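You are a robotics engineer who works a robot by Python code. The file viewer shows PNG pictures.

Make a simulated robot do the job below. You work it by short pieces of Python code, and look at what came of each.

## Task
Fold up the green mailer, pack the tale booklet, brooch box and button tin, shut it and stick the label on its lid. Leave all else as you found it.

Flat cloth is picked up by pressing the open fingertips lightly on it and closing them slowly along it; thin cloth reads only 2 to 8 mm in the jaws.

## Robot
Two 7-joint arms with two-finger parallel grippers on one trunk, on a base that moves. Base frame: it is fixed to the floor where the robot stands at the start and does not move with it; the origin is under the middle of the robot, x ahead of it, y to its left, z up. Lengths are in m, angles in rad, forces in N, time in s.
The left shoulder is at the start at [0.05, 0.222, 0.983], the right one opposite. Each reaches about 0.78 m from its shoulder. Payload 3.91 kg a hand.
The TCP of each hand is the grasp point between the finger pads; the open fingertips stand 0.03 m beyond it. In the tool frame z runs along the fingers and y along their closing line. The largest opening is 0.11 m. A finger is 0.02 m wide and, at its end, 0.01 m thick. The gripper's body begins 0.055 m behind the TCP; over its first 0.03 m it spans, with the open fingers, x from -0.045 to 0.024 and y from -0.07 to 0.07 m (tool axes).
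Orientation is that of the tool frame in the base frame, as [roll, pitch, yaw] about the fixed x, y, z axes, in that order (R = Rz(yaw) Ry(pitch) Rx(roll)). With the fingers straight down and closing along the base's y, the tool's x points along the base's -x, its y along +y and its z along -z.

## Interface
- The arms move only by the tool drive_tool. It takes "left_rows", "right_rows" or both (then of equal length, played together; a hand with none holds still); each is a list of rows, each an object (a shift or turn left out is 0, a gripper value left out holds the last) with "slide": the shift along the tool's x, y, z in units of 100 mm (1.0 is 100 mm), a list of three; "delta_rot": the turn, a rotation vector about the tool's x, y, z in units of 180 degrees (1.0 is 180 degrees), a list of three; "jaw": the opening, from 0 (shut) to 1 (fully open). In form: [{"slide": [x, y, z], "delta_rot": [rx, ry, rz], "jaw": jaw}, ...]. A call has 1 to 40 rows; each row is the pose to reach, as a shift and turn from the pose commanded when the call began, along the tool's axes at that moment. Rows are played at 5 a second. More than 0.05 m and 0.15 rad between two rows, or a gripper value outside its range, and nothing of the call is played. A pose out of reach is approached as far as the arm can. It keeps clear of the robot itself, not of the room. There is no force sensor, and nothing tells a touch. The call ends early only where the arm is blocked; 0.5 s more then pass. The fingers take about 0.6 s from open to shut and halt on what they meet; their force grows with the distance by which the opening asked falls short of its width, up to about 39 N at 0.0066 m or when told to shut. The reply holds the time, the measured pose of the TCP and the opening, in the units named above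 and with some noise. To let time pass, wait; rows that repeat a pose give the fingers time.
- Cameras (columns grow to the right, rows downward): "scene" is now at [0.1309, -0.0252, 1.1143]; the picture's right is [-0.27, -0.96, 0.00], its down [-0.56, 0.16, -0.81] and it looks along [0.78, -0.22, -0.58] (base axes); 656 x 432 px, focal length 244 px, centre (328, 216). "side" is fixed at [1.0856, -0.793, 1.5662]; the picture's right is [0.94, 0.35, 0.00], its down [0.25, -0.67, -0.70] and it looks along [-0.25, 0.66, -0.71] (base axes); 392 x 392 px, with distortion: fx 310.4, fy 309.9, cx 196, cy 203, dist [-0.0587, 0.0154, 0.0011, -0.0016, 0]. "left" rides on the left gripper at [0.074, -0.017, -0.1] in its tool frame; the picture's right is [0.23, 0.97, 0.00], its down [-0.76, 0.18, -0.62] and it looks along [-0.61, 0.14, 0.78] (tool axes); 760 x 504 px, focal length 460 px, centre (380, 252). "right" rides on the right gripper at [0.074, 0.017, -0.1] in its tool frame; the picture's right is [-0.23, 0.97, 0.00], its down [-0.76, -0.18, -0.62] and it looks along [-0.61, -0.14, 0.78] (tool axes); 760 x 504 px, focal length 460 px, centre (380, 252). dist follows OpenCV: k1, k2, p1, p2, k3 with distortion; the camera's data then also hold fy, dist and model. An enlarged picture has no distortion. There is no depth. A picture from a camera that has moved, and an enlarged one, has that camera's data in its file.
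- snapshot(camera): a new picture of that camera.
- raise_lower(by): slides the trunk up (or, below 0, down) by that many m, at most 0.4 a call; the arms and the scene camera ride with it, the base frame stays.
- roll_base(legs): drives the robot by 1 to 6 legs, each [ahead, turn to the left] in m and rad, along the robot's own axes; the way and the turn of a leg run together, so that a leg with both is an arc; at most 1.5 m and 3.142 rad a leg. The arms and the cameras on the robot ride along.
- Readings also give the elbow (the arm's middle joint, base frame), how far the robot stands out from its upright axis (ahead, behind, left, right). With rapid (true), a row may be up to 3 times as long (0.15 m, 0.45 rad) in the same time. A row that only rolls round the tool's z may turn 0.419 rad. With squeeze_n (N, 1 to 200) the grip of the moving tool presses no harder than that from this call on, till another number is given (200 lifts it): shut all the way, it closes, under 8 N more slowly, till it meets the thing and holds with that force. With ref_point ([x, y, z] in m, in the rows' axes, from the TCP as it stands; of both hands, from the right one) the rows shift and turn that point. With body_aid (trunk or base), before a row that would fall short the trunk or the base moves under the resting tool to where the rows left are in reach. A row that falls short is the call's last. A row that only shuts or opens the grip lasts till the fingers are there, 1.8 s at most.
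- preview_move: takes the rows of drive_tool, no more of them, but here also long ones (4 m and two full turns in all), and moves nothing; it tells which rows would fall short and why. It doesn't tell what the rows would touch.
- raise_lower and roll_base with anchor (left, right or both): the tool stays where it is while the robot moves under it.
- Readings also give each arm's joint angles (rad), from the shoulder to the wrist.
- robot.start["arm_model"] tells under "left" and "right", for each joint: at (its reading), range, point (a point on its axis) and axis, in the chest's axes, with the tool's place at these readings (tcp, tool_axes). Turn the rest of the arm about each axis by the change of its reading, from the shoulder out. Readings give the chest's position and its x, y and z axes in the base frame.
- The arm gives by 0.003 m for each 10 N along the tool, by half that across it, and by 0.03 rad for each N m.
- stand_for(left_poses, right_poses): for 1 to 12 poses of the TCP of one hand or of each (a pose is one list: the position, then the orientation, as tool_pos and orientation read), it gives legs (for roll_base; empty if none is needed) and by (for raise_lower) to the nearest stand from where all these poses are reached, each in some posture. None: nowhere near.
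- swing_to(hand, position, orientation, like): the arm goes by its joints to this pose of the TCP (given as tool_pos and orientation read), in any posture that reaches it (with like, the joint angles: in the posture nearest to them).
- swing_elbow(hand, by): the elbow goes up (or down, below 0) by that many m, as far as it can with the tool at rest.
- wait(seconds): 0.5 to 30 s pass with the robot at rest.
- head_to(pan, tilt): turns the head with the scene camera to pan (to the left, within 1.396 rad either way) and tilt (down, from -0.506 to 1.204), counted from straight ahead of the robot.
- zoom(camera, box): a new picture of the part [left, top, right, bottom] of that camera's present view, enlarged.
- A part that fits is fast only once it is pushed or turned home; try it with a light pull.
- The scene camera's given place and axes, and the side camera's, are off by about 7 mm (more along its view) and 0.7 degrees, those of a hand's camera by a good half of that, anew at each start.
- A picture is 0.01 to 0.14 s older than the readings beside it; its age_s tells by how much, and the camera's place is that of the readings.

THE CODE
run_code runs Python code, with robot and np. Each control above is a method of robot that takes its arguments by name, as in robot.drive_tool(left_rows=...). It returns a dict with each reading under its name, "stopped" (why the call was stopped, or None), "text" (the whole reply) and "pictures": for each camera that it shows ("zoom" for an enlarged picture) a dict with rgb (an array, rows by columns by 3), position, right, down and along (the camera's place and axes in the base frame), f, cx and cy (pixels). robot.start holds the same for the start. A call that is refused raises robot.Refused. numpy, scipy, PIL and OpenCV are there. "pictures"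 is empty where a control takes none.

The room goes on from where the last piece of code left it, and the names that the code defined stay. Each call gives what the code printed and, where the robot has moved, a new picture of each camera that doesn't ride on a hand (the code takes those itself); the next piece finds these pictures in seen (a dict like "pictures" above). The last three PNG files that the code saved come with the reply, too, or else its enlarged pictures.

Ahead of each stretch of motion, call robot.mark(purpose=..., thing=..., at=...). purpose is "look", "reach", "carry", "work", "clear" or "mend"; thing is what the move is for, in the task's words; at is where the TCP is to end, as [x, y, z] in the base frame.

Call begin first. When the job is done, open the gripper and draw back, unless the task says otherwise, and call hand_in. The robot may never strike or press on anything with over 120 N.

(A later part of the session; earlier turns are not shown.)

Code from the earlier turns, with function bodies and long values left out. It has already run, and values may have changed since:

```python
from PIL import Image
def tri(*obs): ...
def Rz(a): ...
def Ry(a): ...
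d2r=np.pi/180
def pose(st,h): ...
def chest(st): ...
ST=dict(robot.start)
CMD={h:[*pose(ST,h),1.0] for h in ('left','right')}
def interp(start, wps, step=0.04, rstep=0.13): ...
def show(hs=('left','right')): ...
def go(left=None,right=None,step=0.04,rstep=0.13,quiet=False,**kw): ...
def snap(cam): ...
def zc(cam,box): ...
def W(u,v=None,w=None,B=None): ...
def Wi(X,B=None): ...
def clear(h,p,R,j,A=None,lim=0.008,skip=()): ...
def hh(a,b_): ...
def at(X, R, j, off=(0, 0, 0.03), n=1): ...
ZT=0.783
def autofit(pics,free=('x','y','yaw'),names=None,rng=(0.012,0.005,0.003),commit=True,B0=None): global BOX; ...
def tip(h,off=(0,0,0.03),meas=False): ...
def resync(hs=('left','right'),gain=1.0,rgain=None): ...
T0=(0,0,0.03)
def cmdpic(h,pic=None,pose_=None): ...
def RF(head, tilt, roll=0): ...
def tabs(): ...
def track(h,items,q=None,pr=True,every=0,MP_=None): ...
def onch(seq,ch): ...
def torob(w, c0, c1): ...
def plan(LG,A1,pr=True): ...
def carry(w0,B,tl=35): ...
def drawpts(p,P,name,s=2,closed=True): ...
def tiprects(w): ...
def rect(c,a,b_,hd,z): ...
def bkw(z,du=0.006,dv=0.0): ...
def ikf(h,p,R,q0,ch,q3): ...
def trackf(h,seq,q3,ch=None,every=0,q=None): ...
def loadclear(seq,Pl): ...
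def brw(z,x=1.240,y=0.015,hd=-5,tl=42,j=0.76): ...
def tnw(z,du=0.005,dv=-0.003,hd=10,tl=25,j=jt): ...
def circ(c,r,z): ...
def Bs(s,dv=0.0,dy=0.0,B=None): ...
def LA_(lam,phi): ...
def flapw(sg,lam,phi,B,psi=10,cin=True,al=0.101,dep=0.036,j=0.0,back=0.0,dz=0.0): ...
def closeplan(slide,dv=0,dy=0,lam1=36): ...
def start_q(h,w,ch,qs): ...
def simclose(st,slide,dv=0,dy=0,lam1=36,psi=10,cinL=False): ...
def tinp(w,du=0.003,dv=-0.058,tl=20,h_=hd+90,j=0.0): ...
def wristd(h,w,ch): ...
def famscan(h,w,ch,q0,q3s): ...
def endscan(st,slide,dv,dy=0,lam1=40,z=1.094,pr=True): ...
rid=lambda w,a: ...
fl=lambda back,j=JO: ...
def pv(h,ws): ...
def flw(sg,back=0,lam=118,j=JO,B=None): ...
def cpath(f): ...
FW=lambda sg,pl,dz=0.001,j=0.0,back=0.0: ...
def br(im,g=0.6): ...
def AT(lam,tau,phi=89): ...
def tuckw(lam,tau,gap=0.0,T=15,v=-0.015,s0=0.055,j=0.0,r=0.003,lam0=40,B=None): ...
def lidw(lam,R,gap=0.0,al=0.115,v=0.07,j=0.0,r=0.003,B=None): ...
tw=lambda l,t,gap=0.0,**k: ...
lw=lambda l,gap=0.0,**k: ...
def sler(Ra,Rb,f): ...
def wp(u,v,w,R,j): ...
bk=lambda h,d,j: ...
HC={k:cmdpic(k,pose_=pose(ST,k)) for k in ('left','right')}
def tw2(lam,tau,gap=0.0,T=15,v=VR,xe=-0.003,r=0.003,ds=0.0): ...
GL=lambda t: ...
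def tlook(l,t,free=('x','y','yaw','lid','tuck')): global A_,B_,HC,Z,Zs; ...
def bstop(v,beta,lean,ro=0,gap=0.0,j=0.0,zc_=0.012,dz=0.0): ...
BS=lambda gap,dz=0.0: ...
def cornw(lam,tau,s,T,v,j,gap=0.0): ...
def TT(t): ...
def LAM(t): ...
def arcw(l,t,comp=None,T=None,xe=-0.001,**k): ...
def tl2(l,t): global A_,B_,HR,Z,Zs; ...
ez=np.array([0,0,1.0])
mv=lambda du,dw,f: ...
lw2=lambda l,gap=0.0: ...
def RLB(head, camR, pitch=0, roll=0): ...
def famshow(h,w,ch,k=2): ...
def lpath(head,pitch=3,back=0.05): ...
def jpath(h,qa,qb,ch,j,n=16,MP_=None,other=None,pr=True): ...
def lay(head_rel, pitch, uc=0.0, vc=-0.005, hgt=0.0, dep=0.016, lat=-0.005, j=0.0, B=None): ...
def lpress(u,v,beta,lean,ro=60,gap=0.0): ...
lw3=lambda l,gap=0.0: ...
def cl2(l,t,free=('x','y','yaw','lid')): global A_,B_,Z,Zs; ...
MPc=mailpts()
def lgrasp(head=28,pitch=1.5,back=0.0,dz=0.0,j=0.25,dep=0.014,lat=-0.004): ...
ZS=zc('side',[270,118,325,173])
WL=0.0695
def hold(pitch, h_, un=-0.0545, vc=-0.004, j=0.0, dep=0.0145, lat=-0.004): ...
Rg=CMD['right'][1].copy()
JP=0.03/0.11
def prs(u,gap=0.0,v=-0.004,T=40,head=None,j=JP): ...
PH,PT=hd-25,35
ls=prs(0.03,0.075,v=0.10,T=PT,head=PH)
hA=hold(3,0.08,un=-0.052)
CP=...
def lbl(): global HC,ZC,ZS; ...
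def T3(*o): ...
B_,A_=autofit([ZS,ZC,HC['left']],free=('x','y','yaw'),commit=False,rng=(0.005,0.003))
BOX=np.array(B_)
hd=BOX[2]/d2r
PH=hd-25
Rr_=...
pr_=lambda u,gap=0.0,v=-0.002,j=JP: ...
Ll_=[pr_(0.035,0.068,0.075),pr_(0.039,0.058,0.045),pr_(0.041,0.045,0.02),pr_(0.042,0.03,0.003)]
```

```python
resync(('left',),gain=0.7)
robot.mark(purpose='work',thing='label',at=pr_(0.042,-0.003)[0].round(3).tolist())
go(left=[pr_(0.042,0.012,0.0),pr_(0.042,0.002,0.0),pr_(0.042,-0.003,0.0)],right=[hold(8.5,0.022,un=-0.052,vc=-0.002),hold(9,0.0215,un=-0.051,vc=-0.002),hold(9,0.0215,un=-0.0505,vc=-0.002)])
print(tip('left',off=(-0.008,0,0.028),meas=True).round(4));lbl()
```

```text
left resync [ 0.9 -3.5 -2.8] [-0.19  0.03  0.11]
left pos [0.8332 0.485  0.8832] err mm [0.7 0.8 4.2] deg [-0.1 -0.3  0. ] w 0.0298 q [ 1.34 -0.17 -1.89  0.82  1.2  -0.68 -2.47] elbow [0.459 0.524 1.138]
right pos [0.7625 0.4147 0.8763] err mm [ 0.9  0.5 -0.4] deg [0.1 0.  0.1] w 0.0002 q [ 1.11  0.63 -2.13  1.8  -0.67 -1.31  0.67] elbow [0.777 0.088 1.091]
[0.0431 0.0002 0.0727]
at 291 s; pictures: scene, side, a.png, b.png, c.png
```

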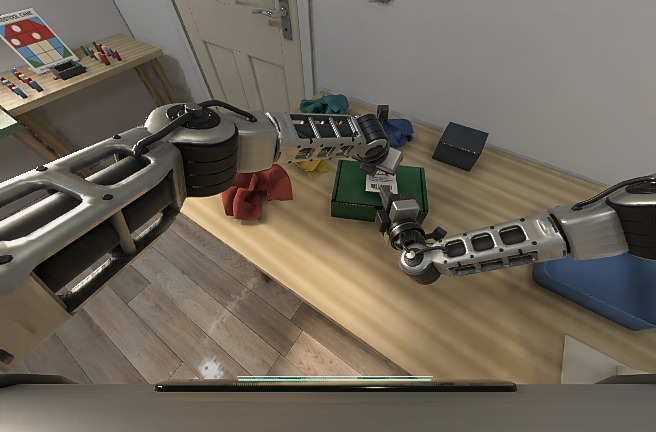

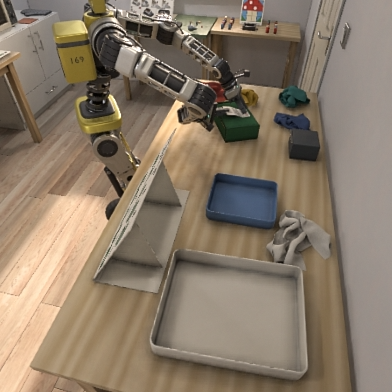

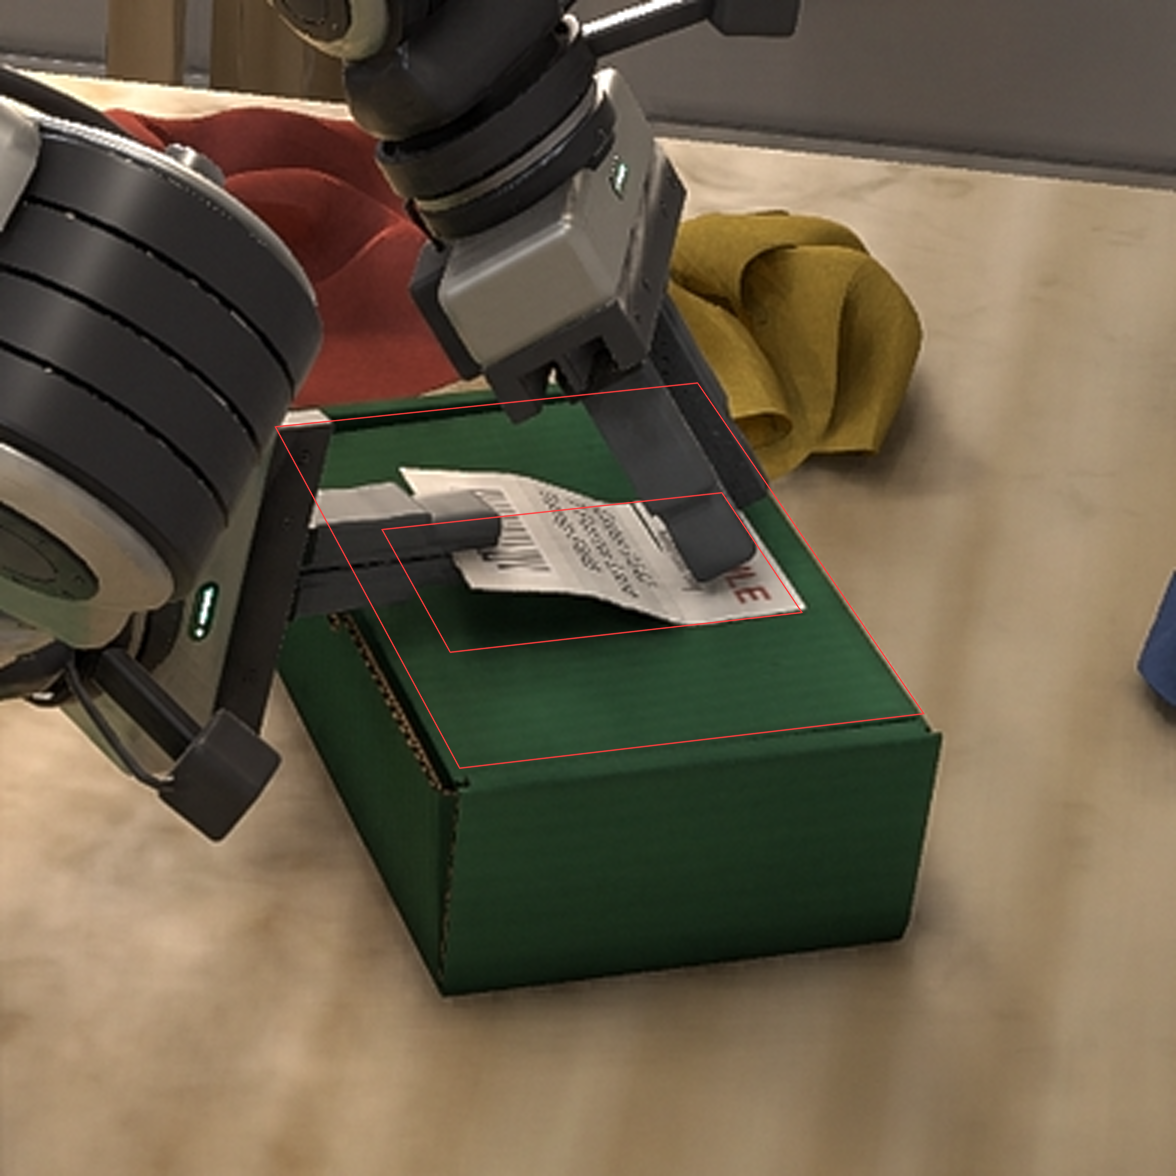

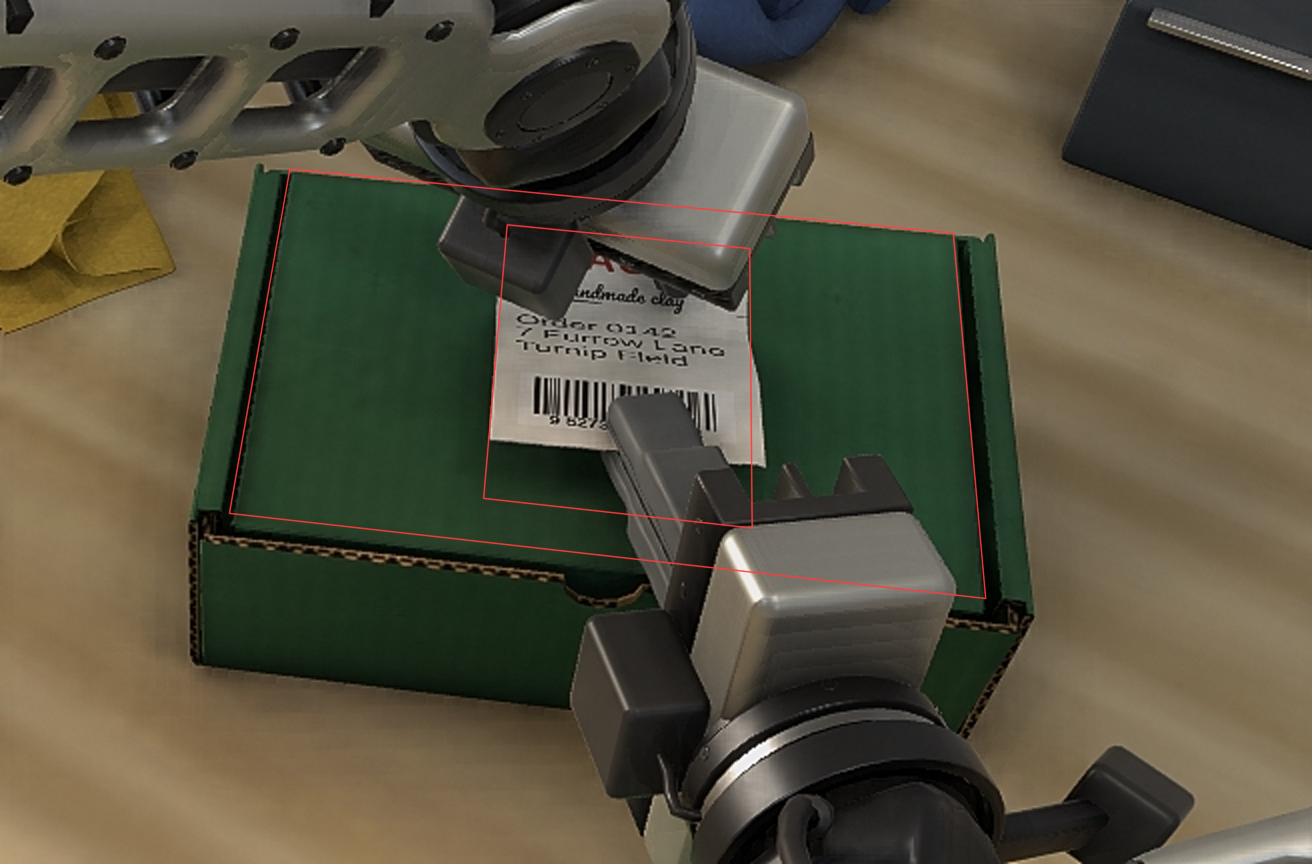

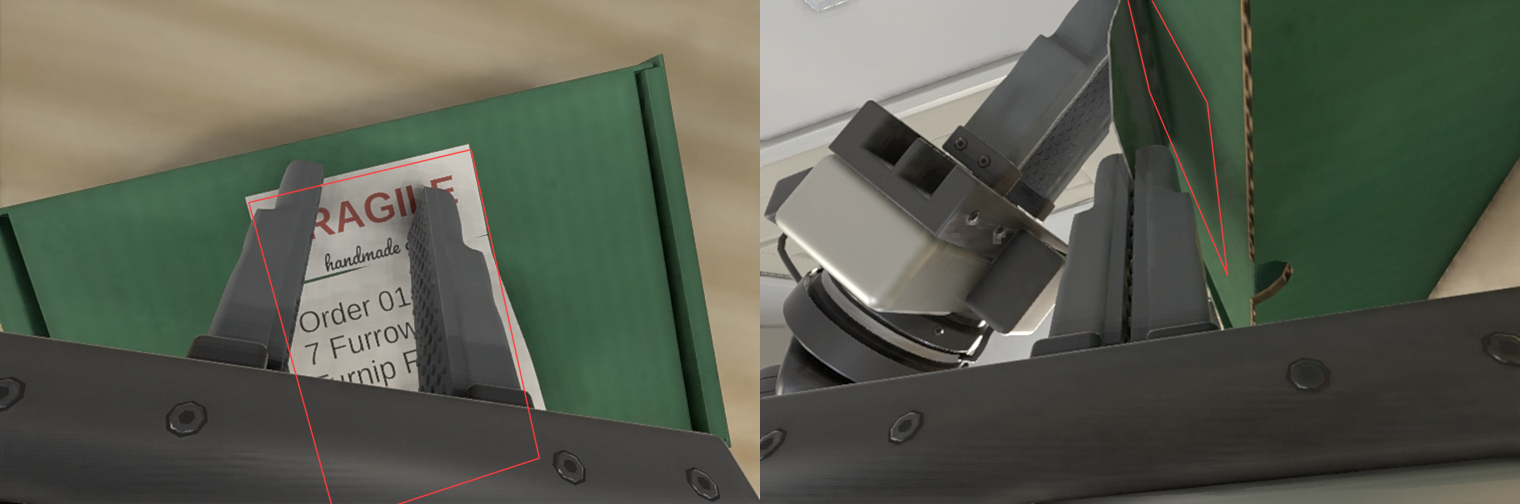

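```python
c2=chest(ST);pr0,Rr0=CMD['right'][0].copy(),CMD['right'][1].copy();zt=Rr0[:,2]
o1=(pr0-zt*0.026+ez*0.001,Rr0,0.06,1)
Rend=Rz(-8*d2r)@Rz(BOX[2])@Ry(14*d2r)@Rz(-BOX[2])@Rr0
o2=at(W(-0.085,-0.055,0.118),sler(Rr0,Rend,0.35),0.2,T0);o3=at(W(-0.105,-0.15,0.185),Rend,0.6,T0)
S=interp(CMD['right'],[o1,o2,o3],0.035,0.13);print(len(S));track('right',onch(S,c2),every=1,MP_=MPc);print(pv('right',[o1,o2,o3]))
print([hh(pr_(u,g)[:3],o3[:3]) for u,g in ((0.0025,0),(-0.0355,0),(-0.0355,0.03))])
LP=[pr_(0.038,0.007,0),pr_(0.02,0.016,0),pr_(0.004,0.01,0),pr_(0.0025,-0.003,0),pr_(-0.001,0.007,0),pr_(-0.019,0.013,0),pr_(-0.034,0.007,0),pr_(-0.0355,-0.004,0)]
track('left',onch([w[:3] for w in LP],c2),MP_=MPc);print(pv('left',LP))
```

```text
7
    0 [ 1.1   0.67 -2.15  1.9  -0.7  -1.38  0.64] elbow [0.78 0.07 1.09] [-0.     0.058  0.151  0.11   0.416  0.013  0.204 -0.092]
    1 [ 1.13  0.75 -2.16  2.01 -0.67 -1.39  0.61] elbow [0.78 0.05 1.1 ] [-0.     0.048  0.169  0.095  0.406  0.02   0.195 -0.115]
    2 [ 1.16  0.84 -2.17  2.12 -0.64 -1.39  0.59] elbow [0.79 0.03 1.11] [-0.     0.043  0.188  0.079  0.393  0.03   0.185 -0.108]
    3 [ 1.21  0.95 -2.18  2.22 -0.6  -1.35  0.57] elbow [0.79 0.   1.13] [-0.     0.043  0.204  0.076  0.293  0.044  0.171 -0.109]
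    4 [ 1.27  1.07 -2.2   2.31 -0.56 -1.3   0.54] elbow [ 0.78 -0.03  1.15] [-0.     0.038  0.222  0.081  0.203  0.058  0.154 -0.118]
    5 [ 1.34  1.2  -2.21  2.39 -0.5  -1.23  0.5 ] elbow [ 0.77 -0.06  1.17] [-0.     0.038  0.242  0.089  0.123  0.075  0.14  -0.13 ]
    6 [ 1.42  1.34 -2.21  2.46 -0.42 -1.13  0.44] elbow [ 0.76 -0.1   1.19] [-0.     0.044  0.263  0.099  0.054  0.094  0.127 -0.144]
right 7 rows: ik -0.0001 arm-board 0.038 arm-mailer 0.151 body 0.076 lim 0.05 hand-mailer 0.013 hand-things 0.127 dq -0.14 
    q [ 1.42  1.34 -2.21  2.46 -0.42 -1.13  0.44] elbow [ 0.757 -0.099  1.186]
every row is in reach
[(105.1, 'tip-'), (96.9, 'tip+'), (93.7, 'tip-')]
left 8 rows: ik -0.0002 arm-board 0.411 arm-mailer 0.135 body 0.158 lim 0.24 hand-mailer -0.002 hand-things 0.114 dq -0.16 
    q [ 1.4  -0.02 -1.97  1.3   0.9  -0.79 -2.  ] elbow [0.437 0.563 1.152]
every row is in reach
at 291 s; pictures: scene, side
```

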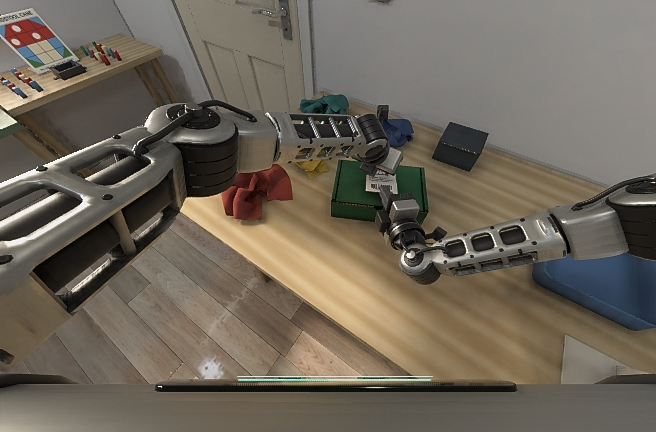

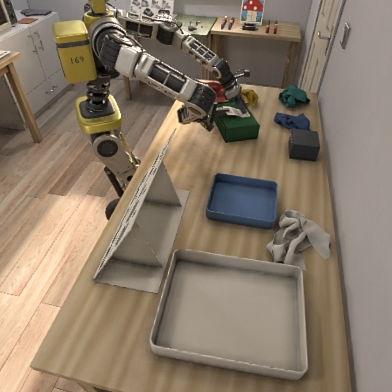

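```python
for pit,yw,e2,e3 in ((22,-5,(-0.072,-0.045,0.13),(-0.04,-0.16,0.21)),(25,-12,(-0.072,-0.04,0.135),(-0.04,-0.15,0.23)),(18,-15,(-0.07,-0.04,0.14),(-0.03,-0.16,0.24))):
    Rend=Rz(yw*d2r)@Rz(BOX[2])@Ry(pit*d2r)@Rz(-BOX[2])@Rr0
    o2=at(W(*e2),sler(Rr0,Rend,0.35),0.2,T0);o3=at(W(*e3),Rend,0.6,T0)
    S=interp(CMD['right'],[o1,o2,o3],0.035,0.13);print(len(S));track('right',onch(S,c2),MP_=MPc);trackf('right',S,-2.0)
    print([hh(pr_(u,g)[:3],o3[:3]) for u,g in ((0.0025,0),(-0.0355,0),(-0.0355,0.03))],[hh(tuple(CMD['left']),s)[0] for s in S])
```

```text
8
right 8 rows: ik -0.0001 arm-board 0.054 arm-mailer 0.151 body 0.091 lim 0.21 hand-mailer 0.013 hand-things 0.129 dq -0.20 
    q [ 1.71  1.37 -2.16  2.29  0.12 -0.79  0.16] elbow [ 0.755 -0.104  1.21 ]
q3 -2.0 ik -0.0001 board 0.028 mailer 0.151 body 0.091 lim 0.21 [ 1.56  1.38 -2.    2.29  0.13 -0.79  0.11] [ 0.75 -0.11  1.2 ]
[(100.7, 'tip+'), (100.5, 'tip+'), (98.9, 'block')] [24.7, 13.5, 14.3, 31.6, 48.4, 67.8, 91.8, 113.4]
8
right 8 rows: ik -0.0000 arm-board 0.055 arm-mailer 0.151 body 0.088 lim 0.17 hand-mailer 0.013 hand-things 0.170 dq -0.20 
    q [ 1.68  1.29 -2.02  2.34  0.31 -1.01  0.16] elbow [ 0.768 -0.082  1.213]
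q3 -2.0 ik -0.0000 board 0.032 mailer 0.151 body 0.088 lim 0.17 [ 1.67  1.29 -2.    2.34  0.31 -1.01  0.15] [ 0.77 -0.08  1.21]
[(89.7, 'tip+'), (91.4, 'tip+'), (82.6, 'block')] [24.7, 11.2, 10.0, 26.1, 42.4, 62.5, 84.1, 102.6]
8
right 8 rows: ik -0.0000 arm-board 0.055 arm-mailer 0.151 body 0.087 lim 0.18 hand-mailer 0.013 hand-things 0.169 dq -0.16 
    q [ 1.62  1.28 -2.    2.34  0.12 -1.1   0.24] elbow [ 0.769 -0.079  1.207]
q3 -2.0 ik -0.0000 board 0.032 mailer 0.151 body 0.087 lim 0.18 [ 1.62  1.28 -2.    2.34  0.12 -1.1   0.24] [ 0.77 -0.08  1.21]
[(99.6, 'tip+'), (98.2, 'block'), (84.5, 'block')] [24.7, 8.9, 9.6, 27.1, 45.1, 67.9, 86.8, 107.9]
at 291 s; pictures: none, as the robot has not moved
```

```python
Rend=Rz(-5*d2r)@Rz(BOX[2])@Ry(20*d2r)@Rz(-BOX[2])@Rr0
o1=(pr0-zt*0.026+ez*0.001,Rr0,0.06,1);o2=at(W(-0.08,-0.055,0.125),sler(Rr0,Rend,0.25),0.2,T0);o3=at(W(-0.05,-0.165,0.21),Rend,0.7,T0)
S=interp(CMD['right'],[o1,o2,o3],0.035,0.13);track('right',onch(S,c2),MP_=MPc);print([hh(tuple(CMD['left']),s)[0] for s in S])
robot.mark(purpose='clear',thing='label',at=o3[0].round(3).tolist())
go(right=[(None,None,0.06,1),(pr0-zt*0.012+ez*0.001,Rr0,0.06,1),o1,(o2[0],o2[1],0.06,1),o3],step=0.035);show(('left',));lbl()
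```

```text
right 8 rows: ik -0.0001 arm-board 0.047 arm-mailer 0.151 body 0.085 lim 0.18 hand-mailer 0.013 hand-things 0.117 dq -0.21 
    q [ 1.69  1.41 -2.18  2.33  0.01 -0.8   0.2 ] elbow [ 0.748 -0.114  1.207]
[24.7, 18.9, 27.9, 43.4, 59.6, 77.1, 99.3, 122.7]
right pos [0.8398 0.2793 1.0076] err mm [0.4 1.6 0.2] deg [ 0.2 -0.1  0.1] w 0.0765 q [ 1.62  1.41 -2.11  2.32  0.01 -0.79  0.19] elbow [ 0.748 -0.113  1.204]
left pos [0.833  0.485  0.8831] err mm [0.5 0.8 4.1] deg [ 0.1 -0.3  0. ] w 0.0298 q [ 1.34 -0.18 -1.89  0.81  1.2  -0.68 -2.47] elbow [0.459 0.523 1.138]
at 294 s; pictures: scene, side, a.png, b.png, c.png
```

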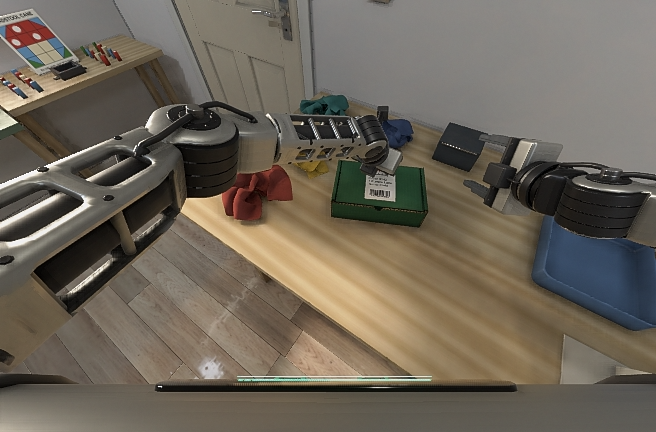

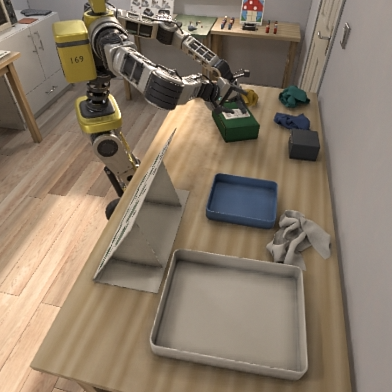

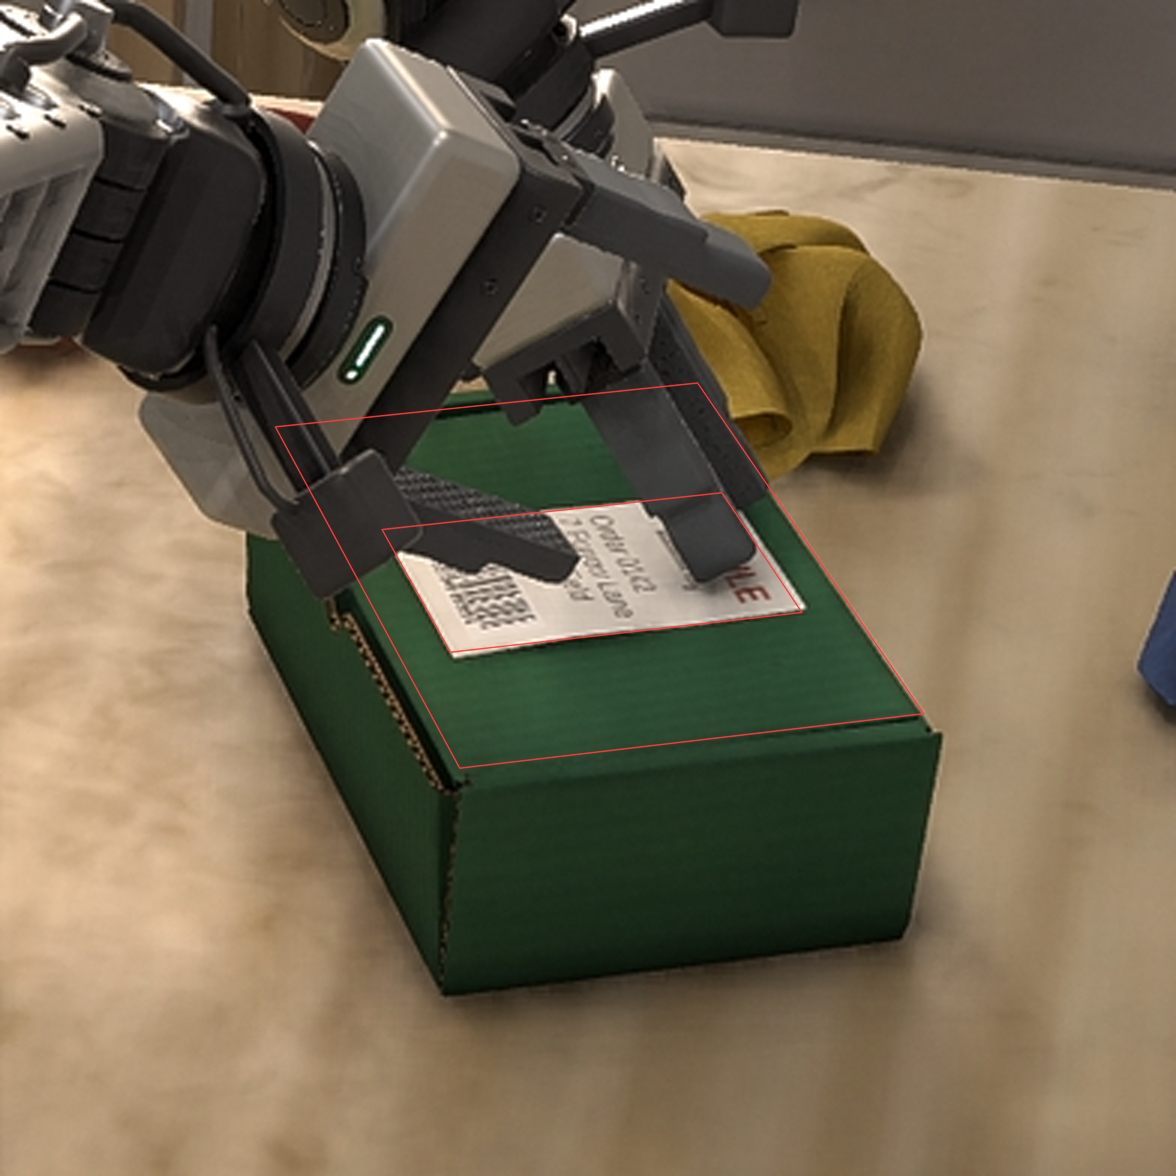

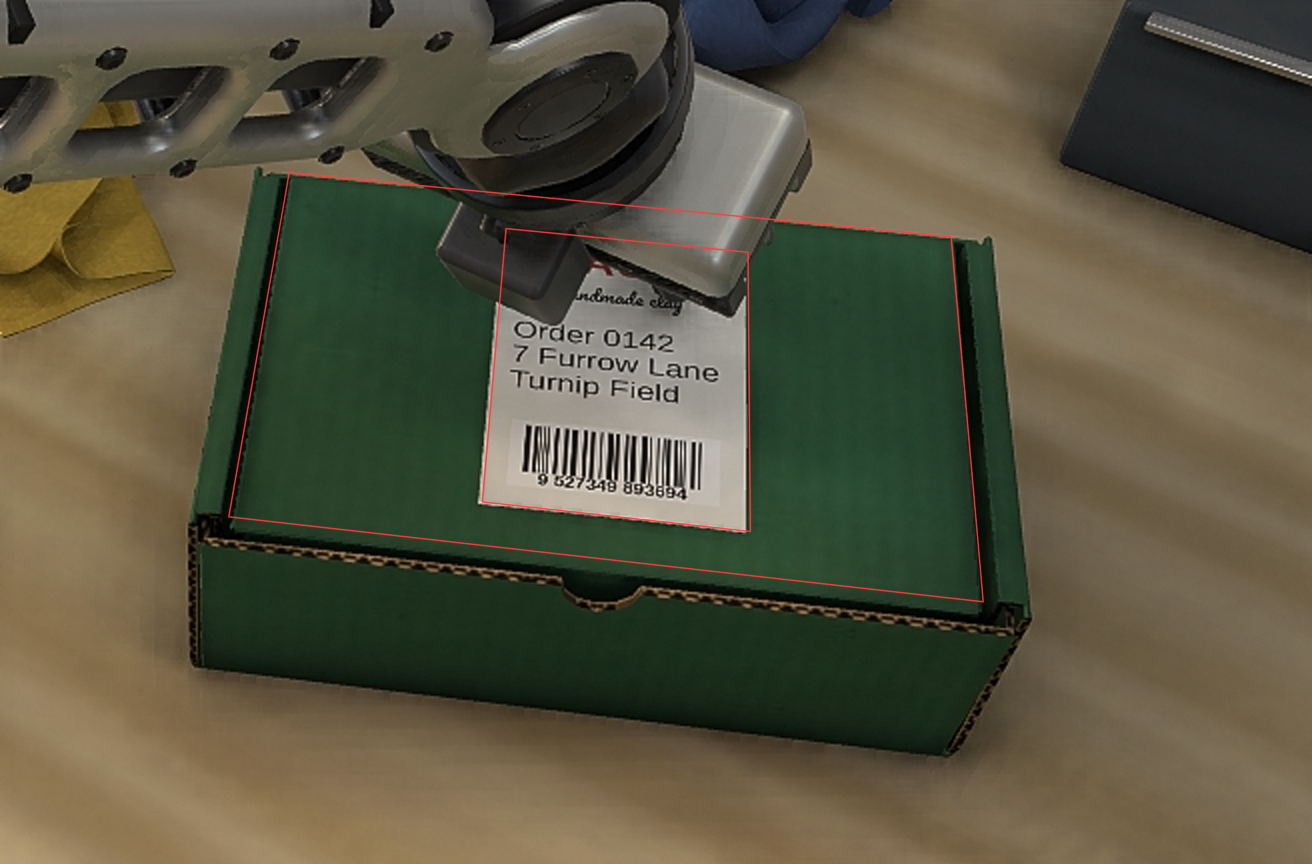

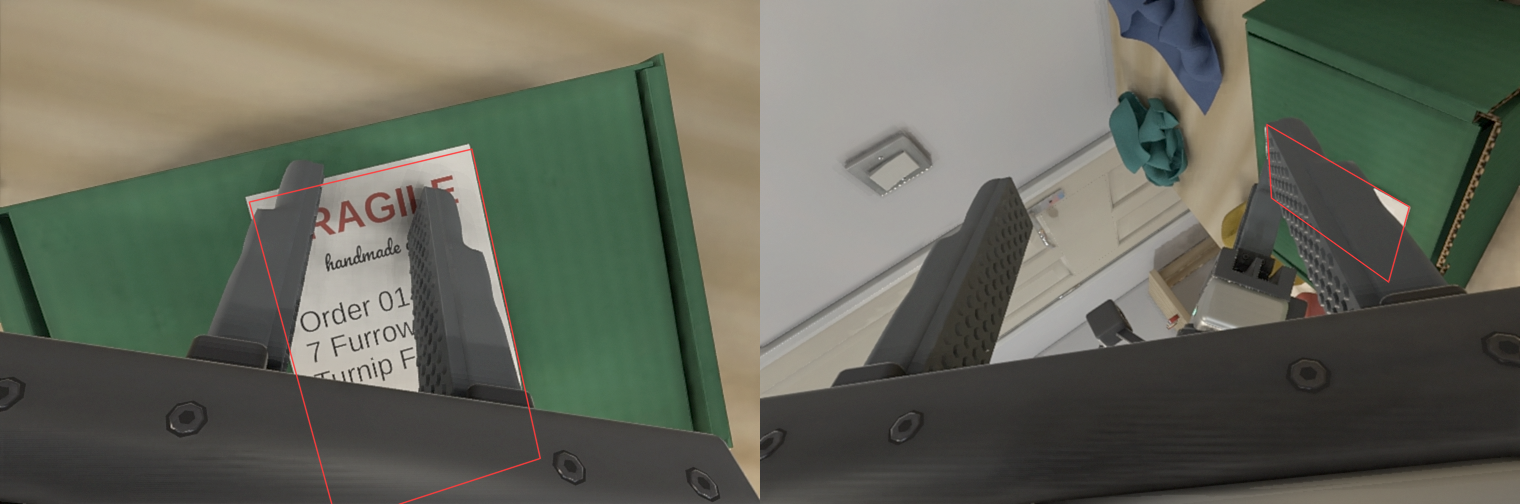

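```python
robot.mark(purpose='work',thing='label',at=pr_(0.0025,-0.004,0)[0].round(3).tolist())
go(left=[pr_(0.04,0.006,0),pr_(0.022,0.013,0),pr_(0.004,0.006,0),pr_(0.0025,-0.004,0)]);print(tip('left',off=(-0.008,0,0.028),meas=True).round(4))
La=snap('left')
robot.mark(purpose='work',thing='label',at=pr_(-0.0355,-0.005,0)[0].round(3).tolist())
go(left=[pr_(0.001,0.005,0),pr_(-0.017,0.012,0),pr_(-0.034,0.005,0),pr_(-0.0355,-0.005,0)]);print(tip('left',off=(-0.008,0,0.028),meas=True).round(4))
lbl();Image.fromarray(np.hstack([br(La['rgb'],0.75),HC['left']['rgb']])).save('c.png')
```

```text
left pos [0.8006 0.4636 0.8825] err mm [1.  1.3 4.5] deg [ 0.1 -0.5  0.1] w 0.0301 q [ 1.39 -0.09 -1.96  1.09  1.03 -0.71 -2.18] elbow [0.449 0.545 1.153]
[0.0043 0.0005 0.0721]
left pos [0.7668 0.4436 0.8808] err mm [-1.2  2.4  3.8] deg [ 0.1 -0.5  0. ] w 0.0299 q [ 1.4  -0.02 -1.97  1.31  0.88 -0.79 -1.99] elbow [0.436 0.565 1.158]
[-0.0349  0.0026  0.0704]
at 296 s; pictures: scene, side, a.png, b.png, c.png
```

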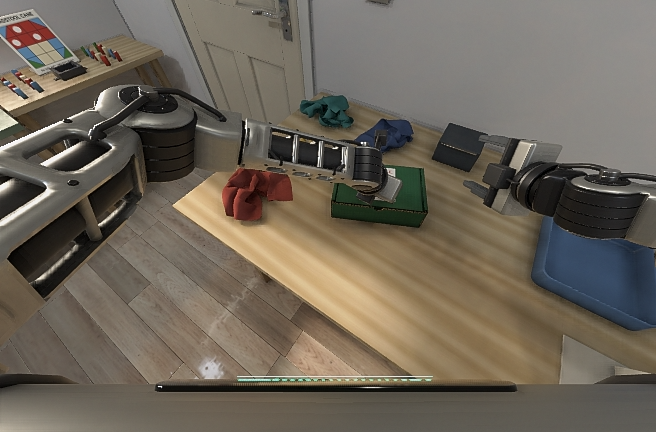

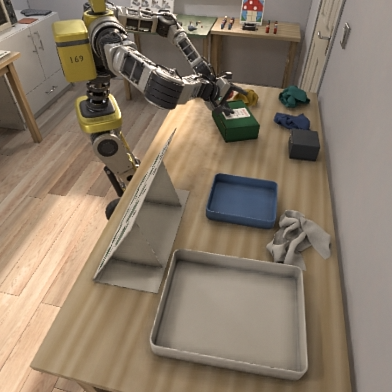

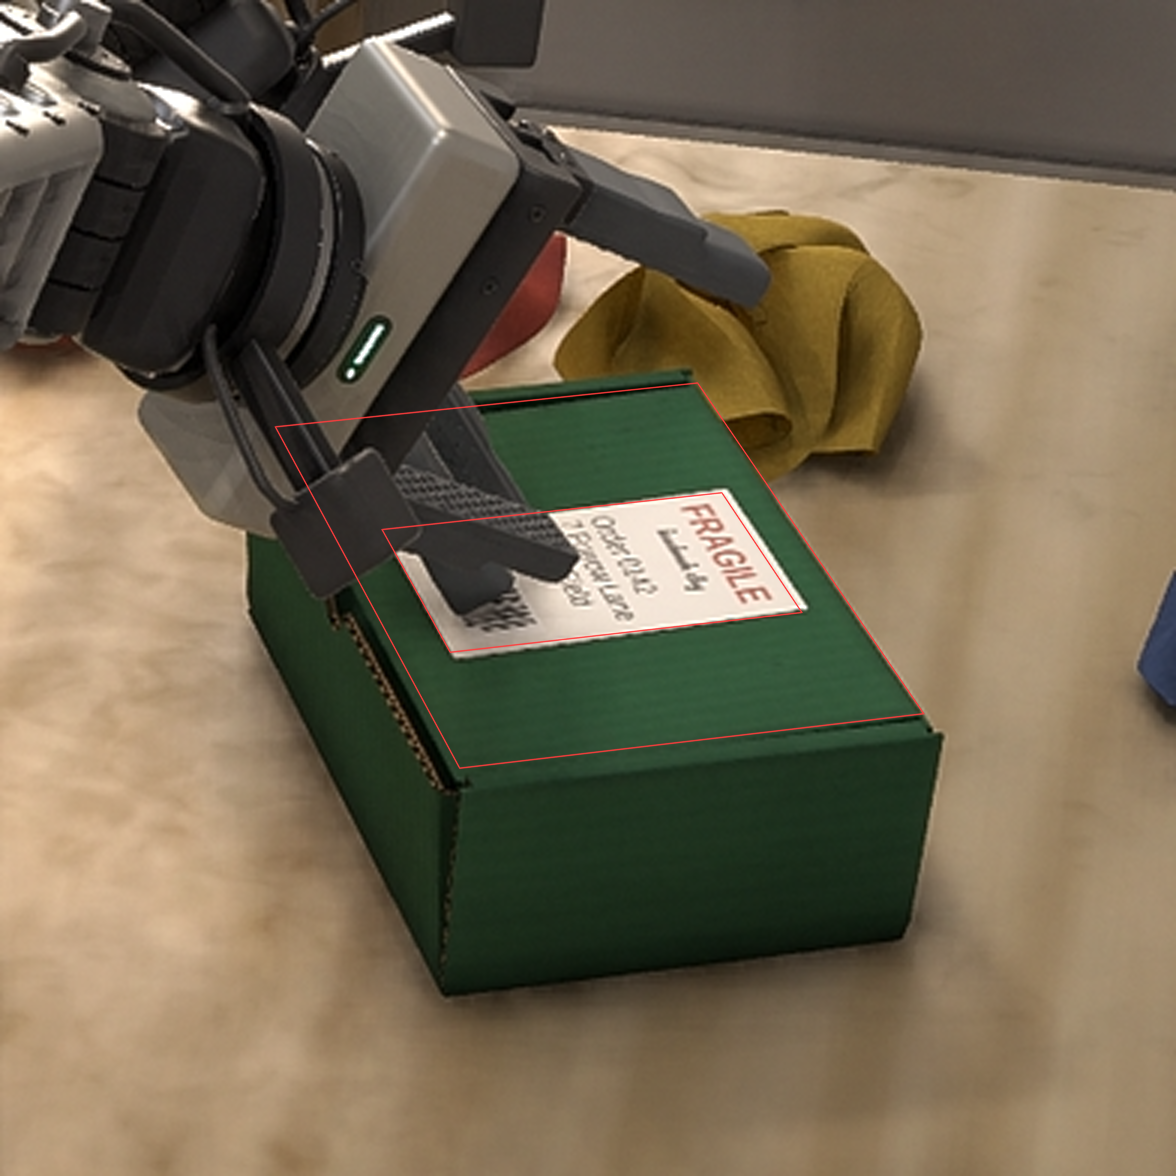

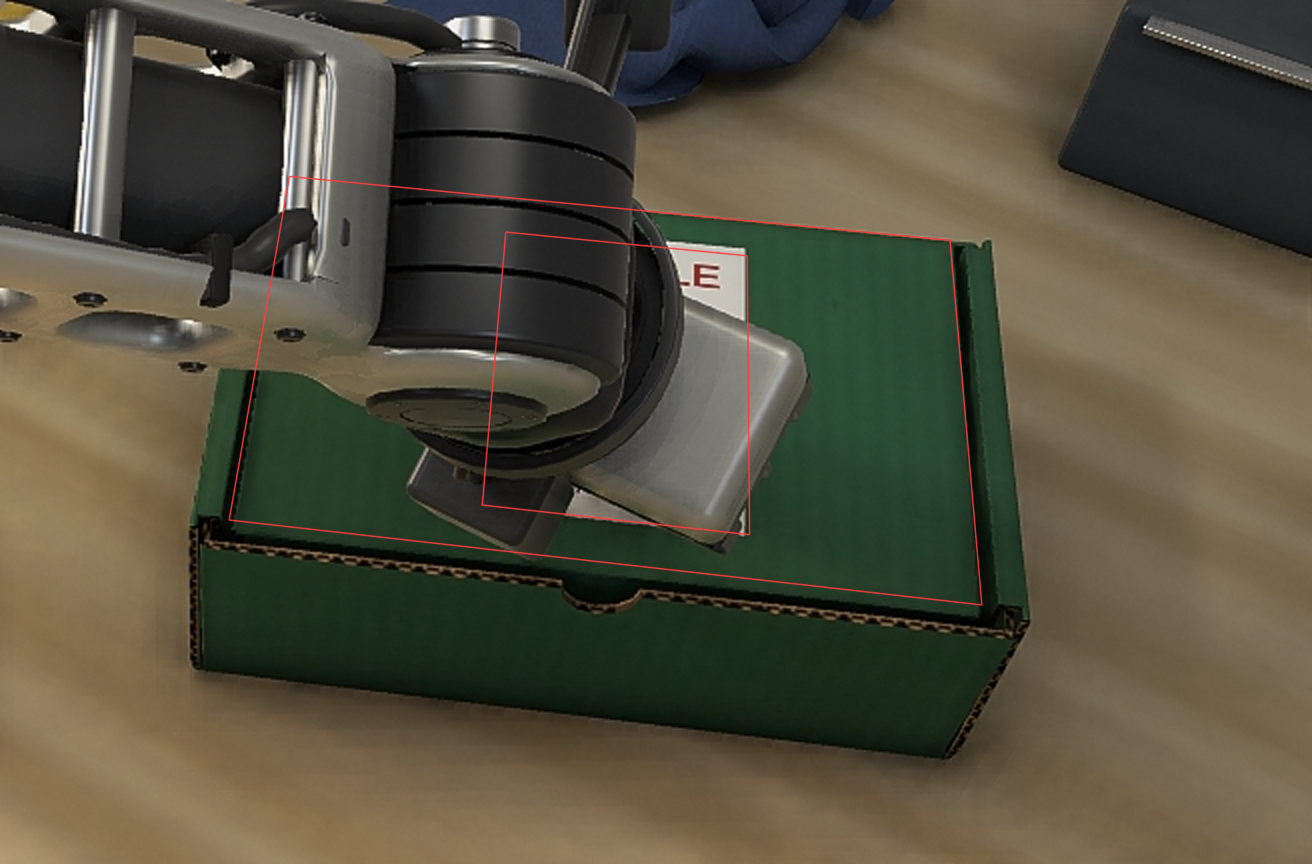

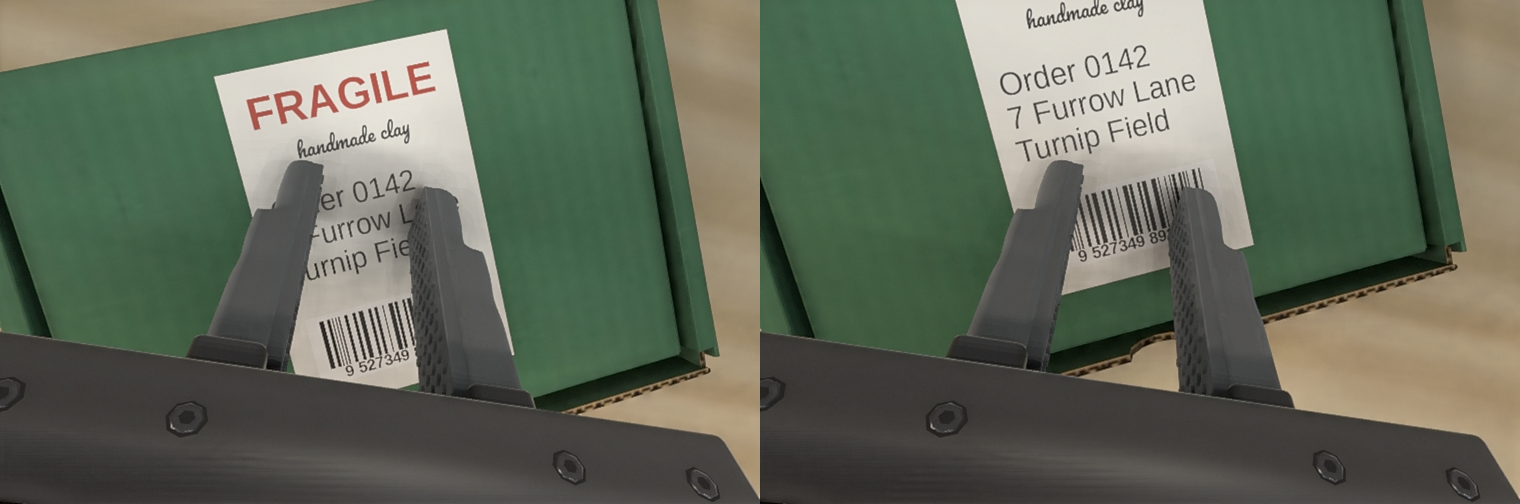

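```python
e1=pr_(-0.037,0.025,0.005);e2=at(W(-0.06,0.07,0.17),RF(PH,PT),0.6,T0);e3=at(W(-0.085,0.16,0.24),RF(PH,PT),0.9,T0)
S=interp(CMD['left'],[e1,e2,e3],0.045);track('left',onch(S,chest(ST)),MP_=MPc);print(pv('left',[e1,e2,e3]))
robot.mark(purpose='clear',thing='green mailer',at=e3[0].round(3).tolist())
go(left=[e1,e2,e3],step=0.045);show(('right',))
robot.snapshot(camera='side');ZS=zc('side',[200,90,270,160]);ZC=zc('scene',[320,145,445,235]);HC={k:cmdpic(k,pose_=pose(ST,k)) for k in ('left','right')}
Image.fromarray(br(ZS['rgb'],0.7)).resize((1176,1176),Image.BICUBIC).save('a.png');Image.fromarray(br(ZC['rgb'],0.7)).resize((ZC['rgb'].shape[1]*2,ZC['rgb'].shape[0]*2),Image.BICUBIC).save('b.png')
Image.fromarray(np.hstack([br(HC[k]['rgb'],0.75) for k in ('left','right')])).save('c.png')
```

```text
left 7 rows: ik -0.0000 arm-board 0.416 arm-mailer 0.171 body 0.177 lim 0.41 hand-mailer 0.026 hand-things 0.139 dq -0.14 
    q [ 1.82  0.63 -1.9   2.    1.17 -0.92 -2.17] elbow [0.279 0.668 1.271]
every row is in reach
left pos [0.6279 0.5487 1.0515] err mm [-2.5  3.1  3.9] deg [ 0.1 -0.3 -0.2] w 0.0987 q [ 1.85  0.64 -1.91  2.01  1.19 -0.91 -2.18] elbow [0.274 0.67  1.272]
right pos [0.8402 0.2795 1.0071] err mm [ 0.8  1.8 -0.3] deg [ 0.2 -0.1  0. ] w 0.0765 q [ 1.62  1.41 -2.11  2.32  0.01 -0.79  0.19] elbow [ 0.748 -0.113  1.206]
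at 298 s; pictures: scene, side, a.png, b.png, c.png
```

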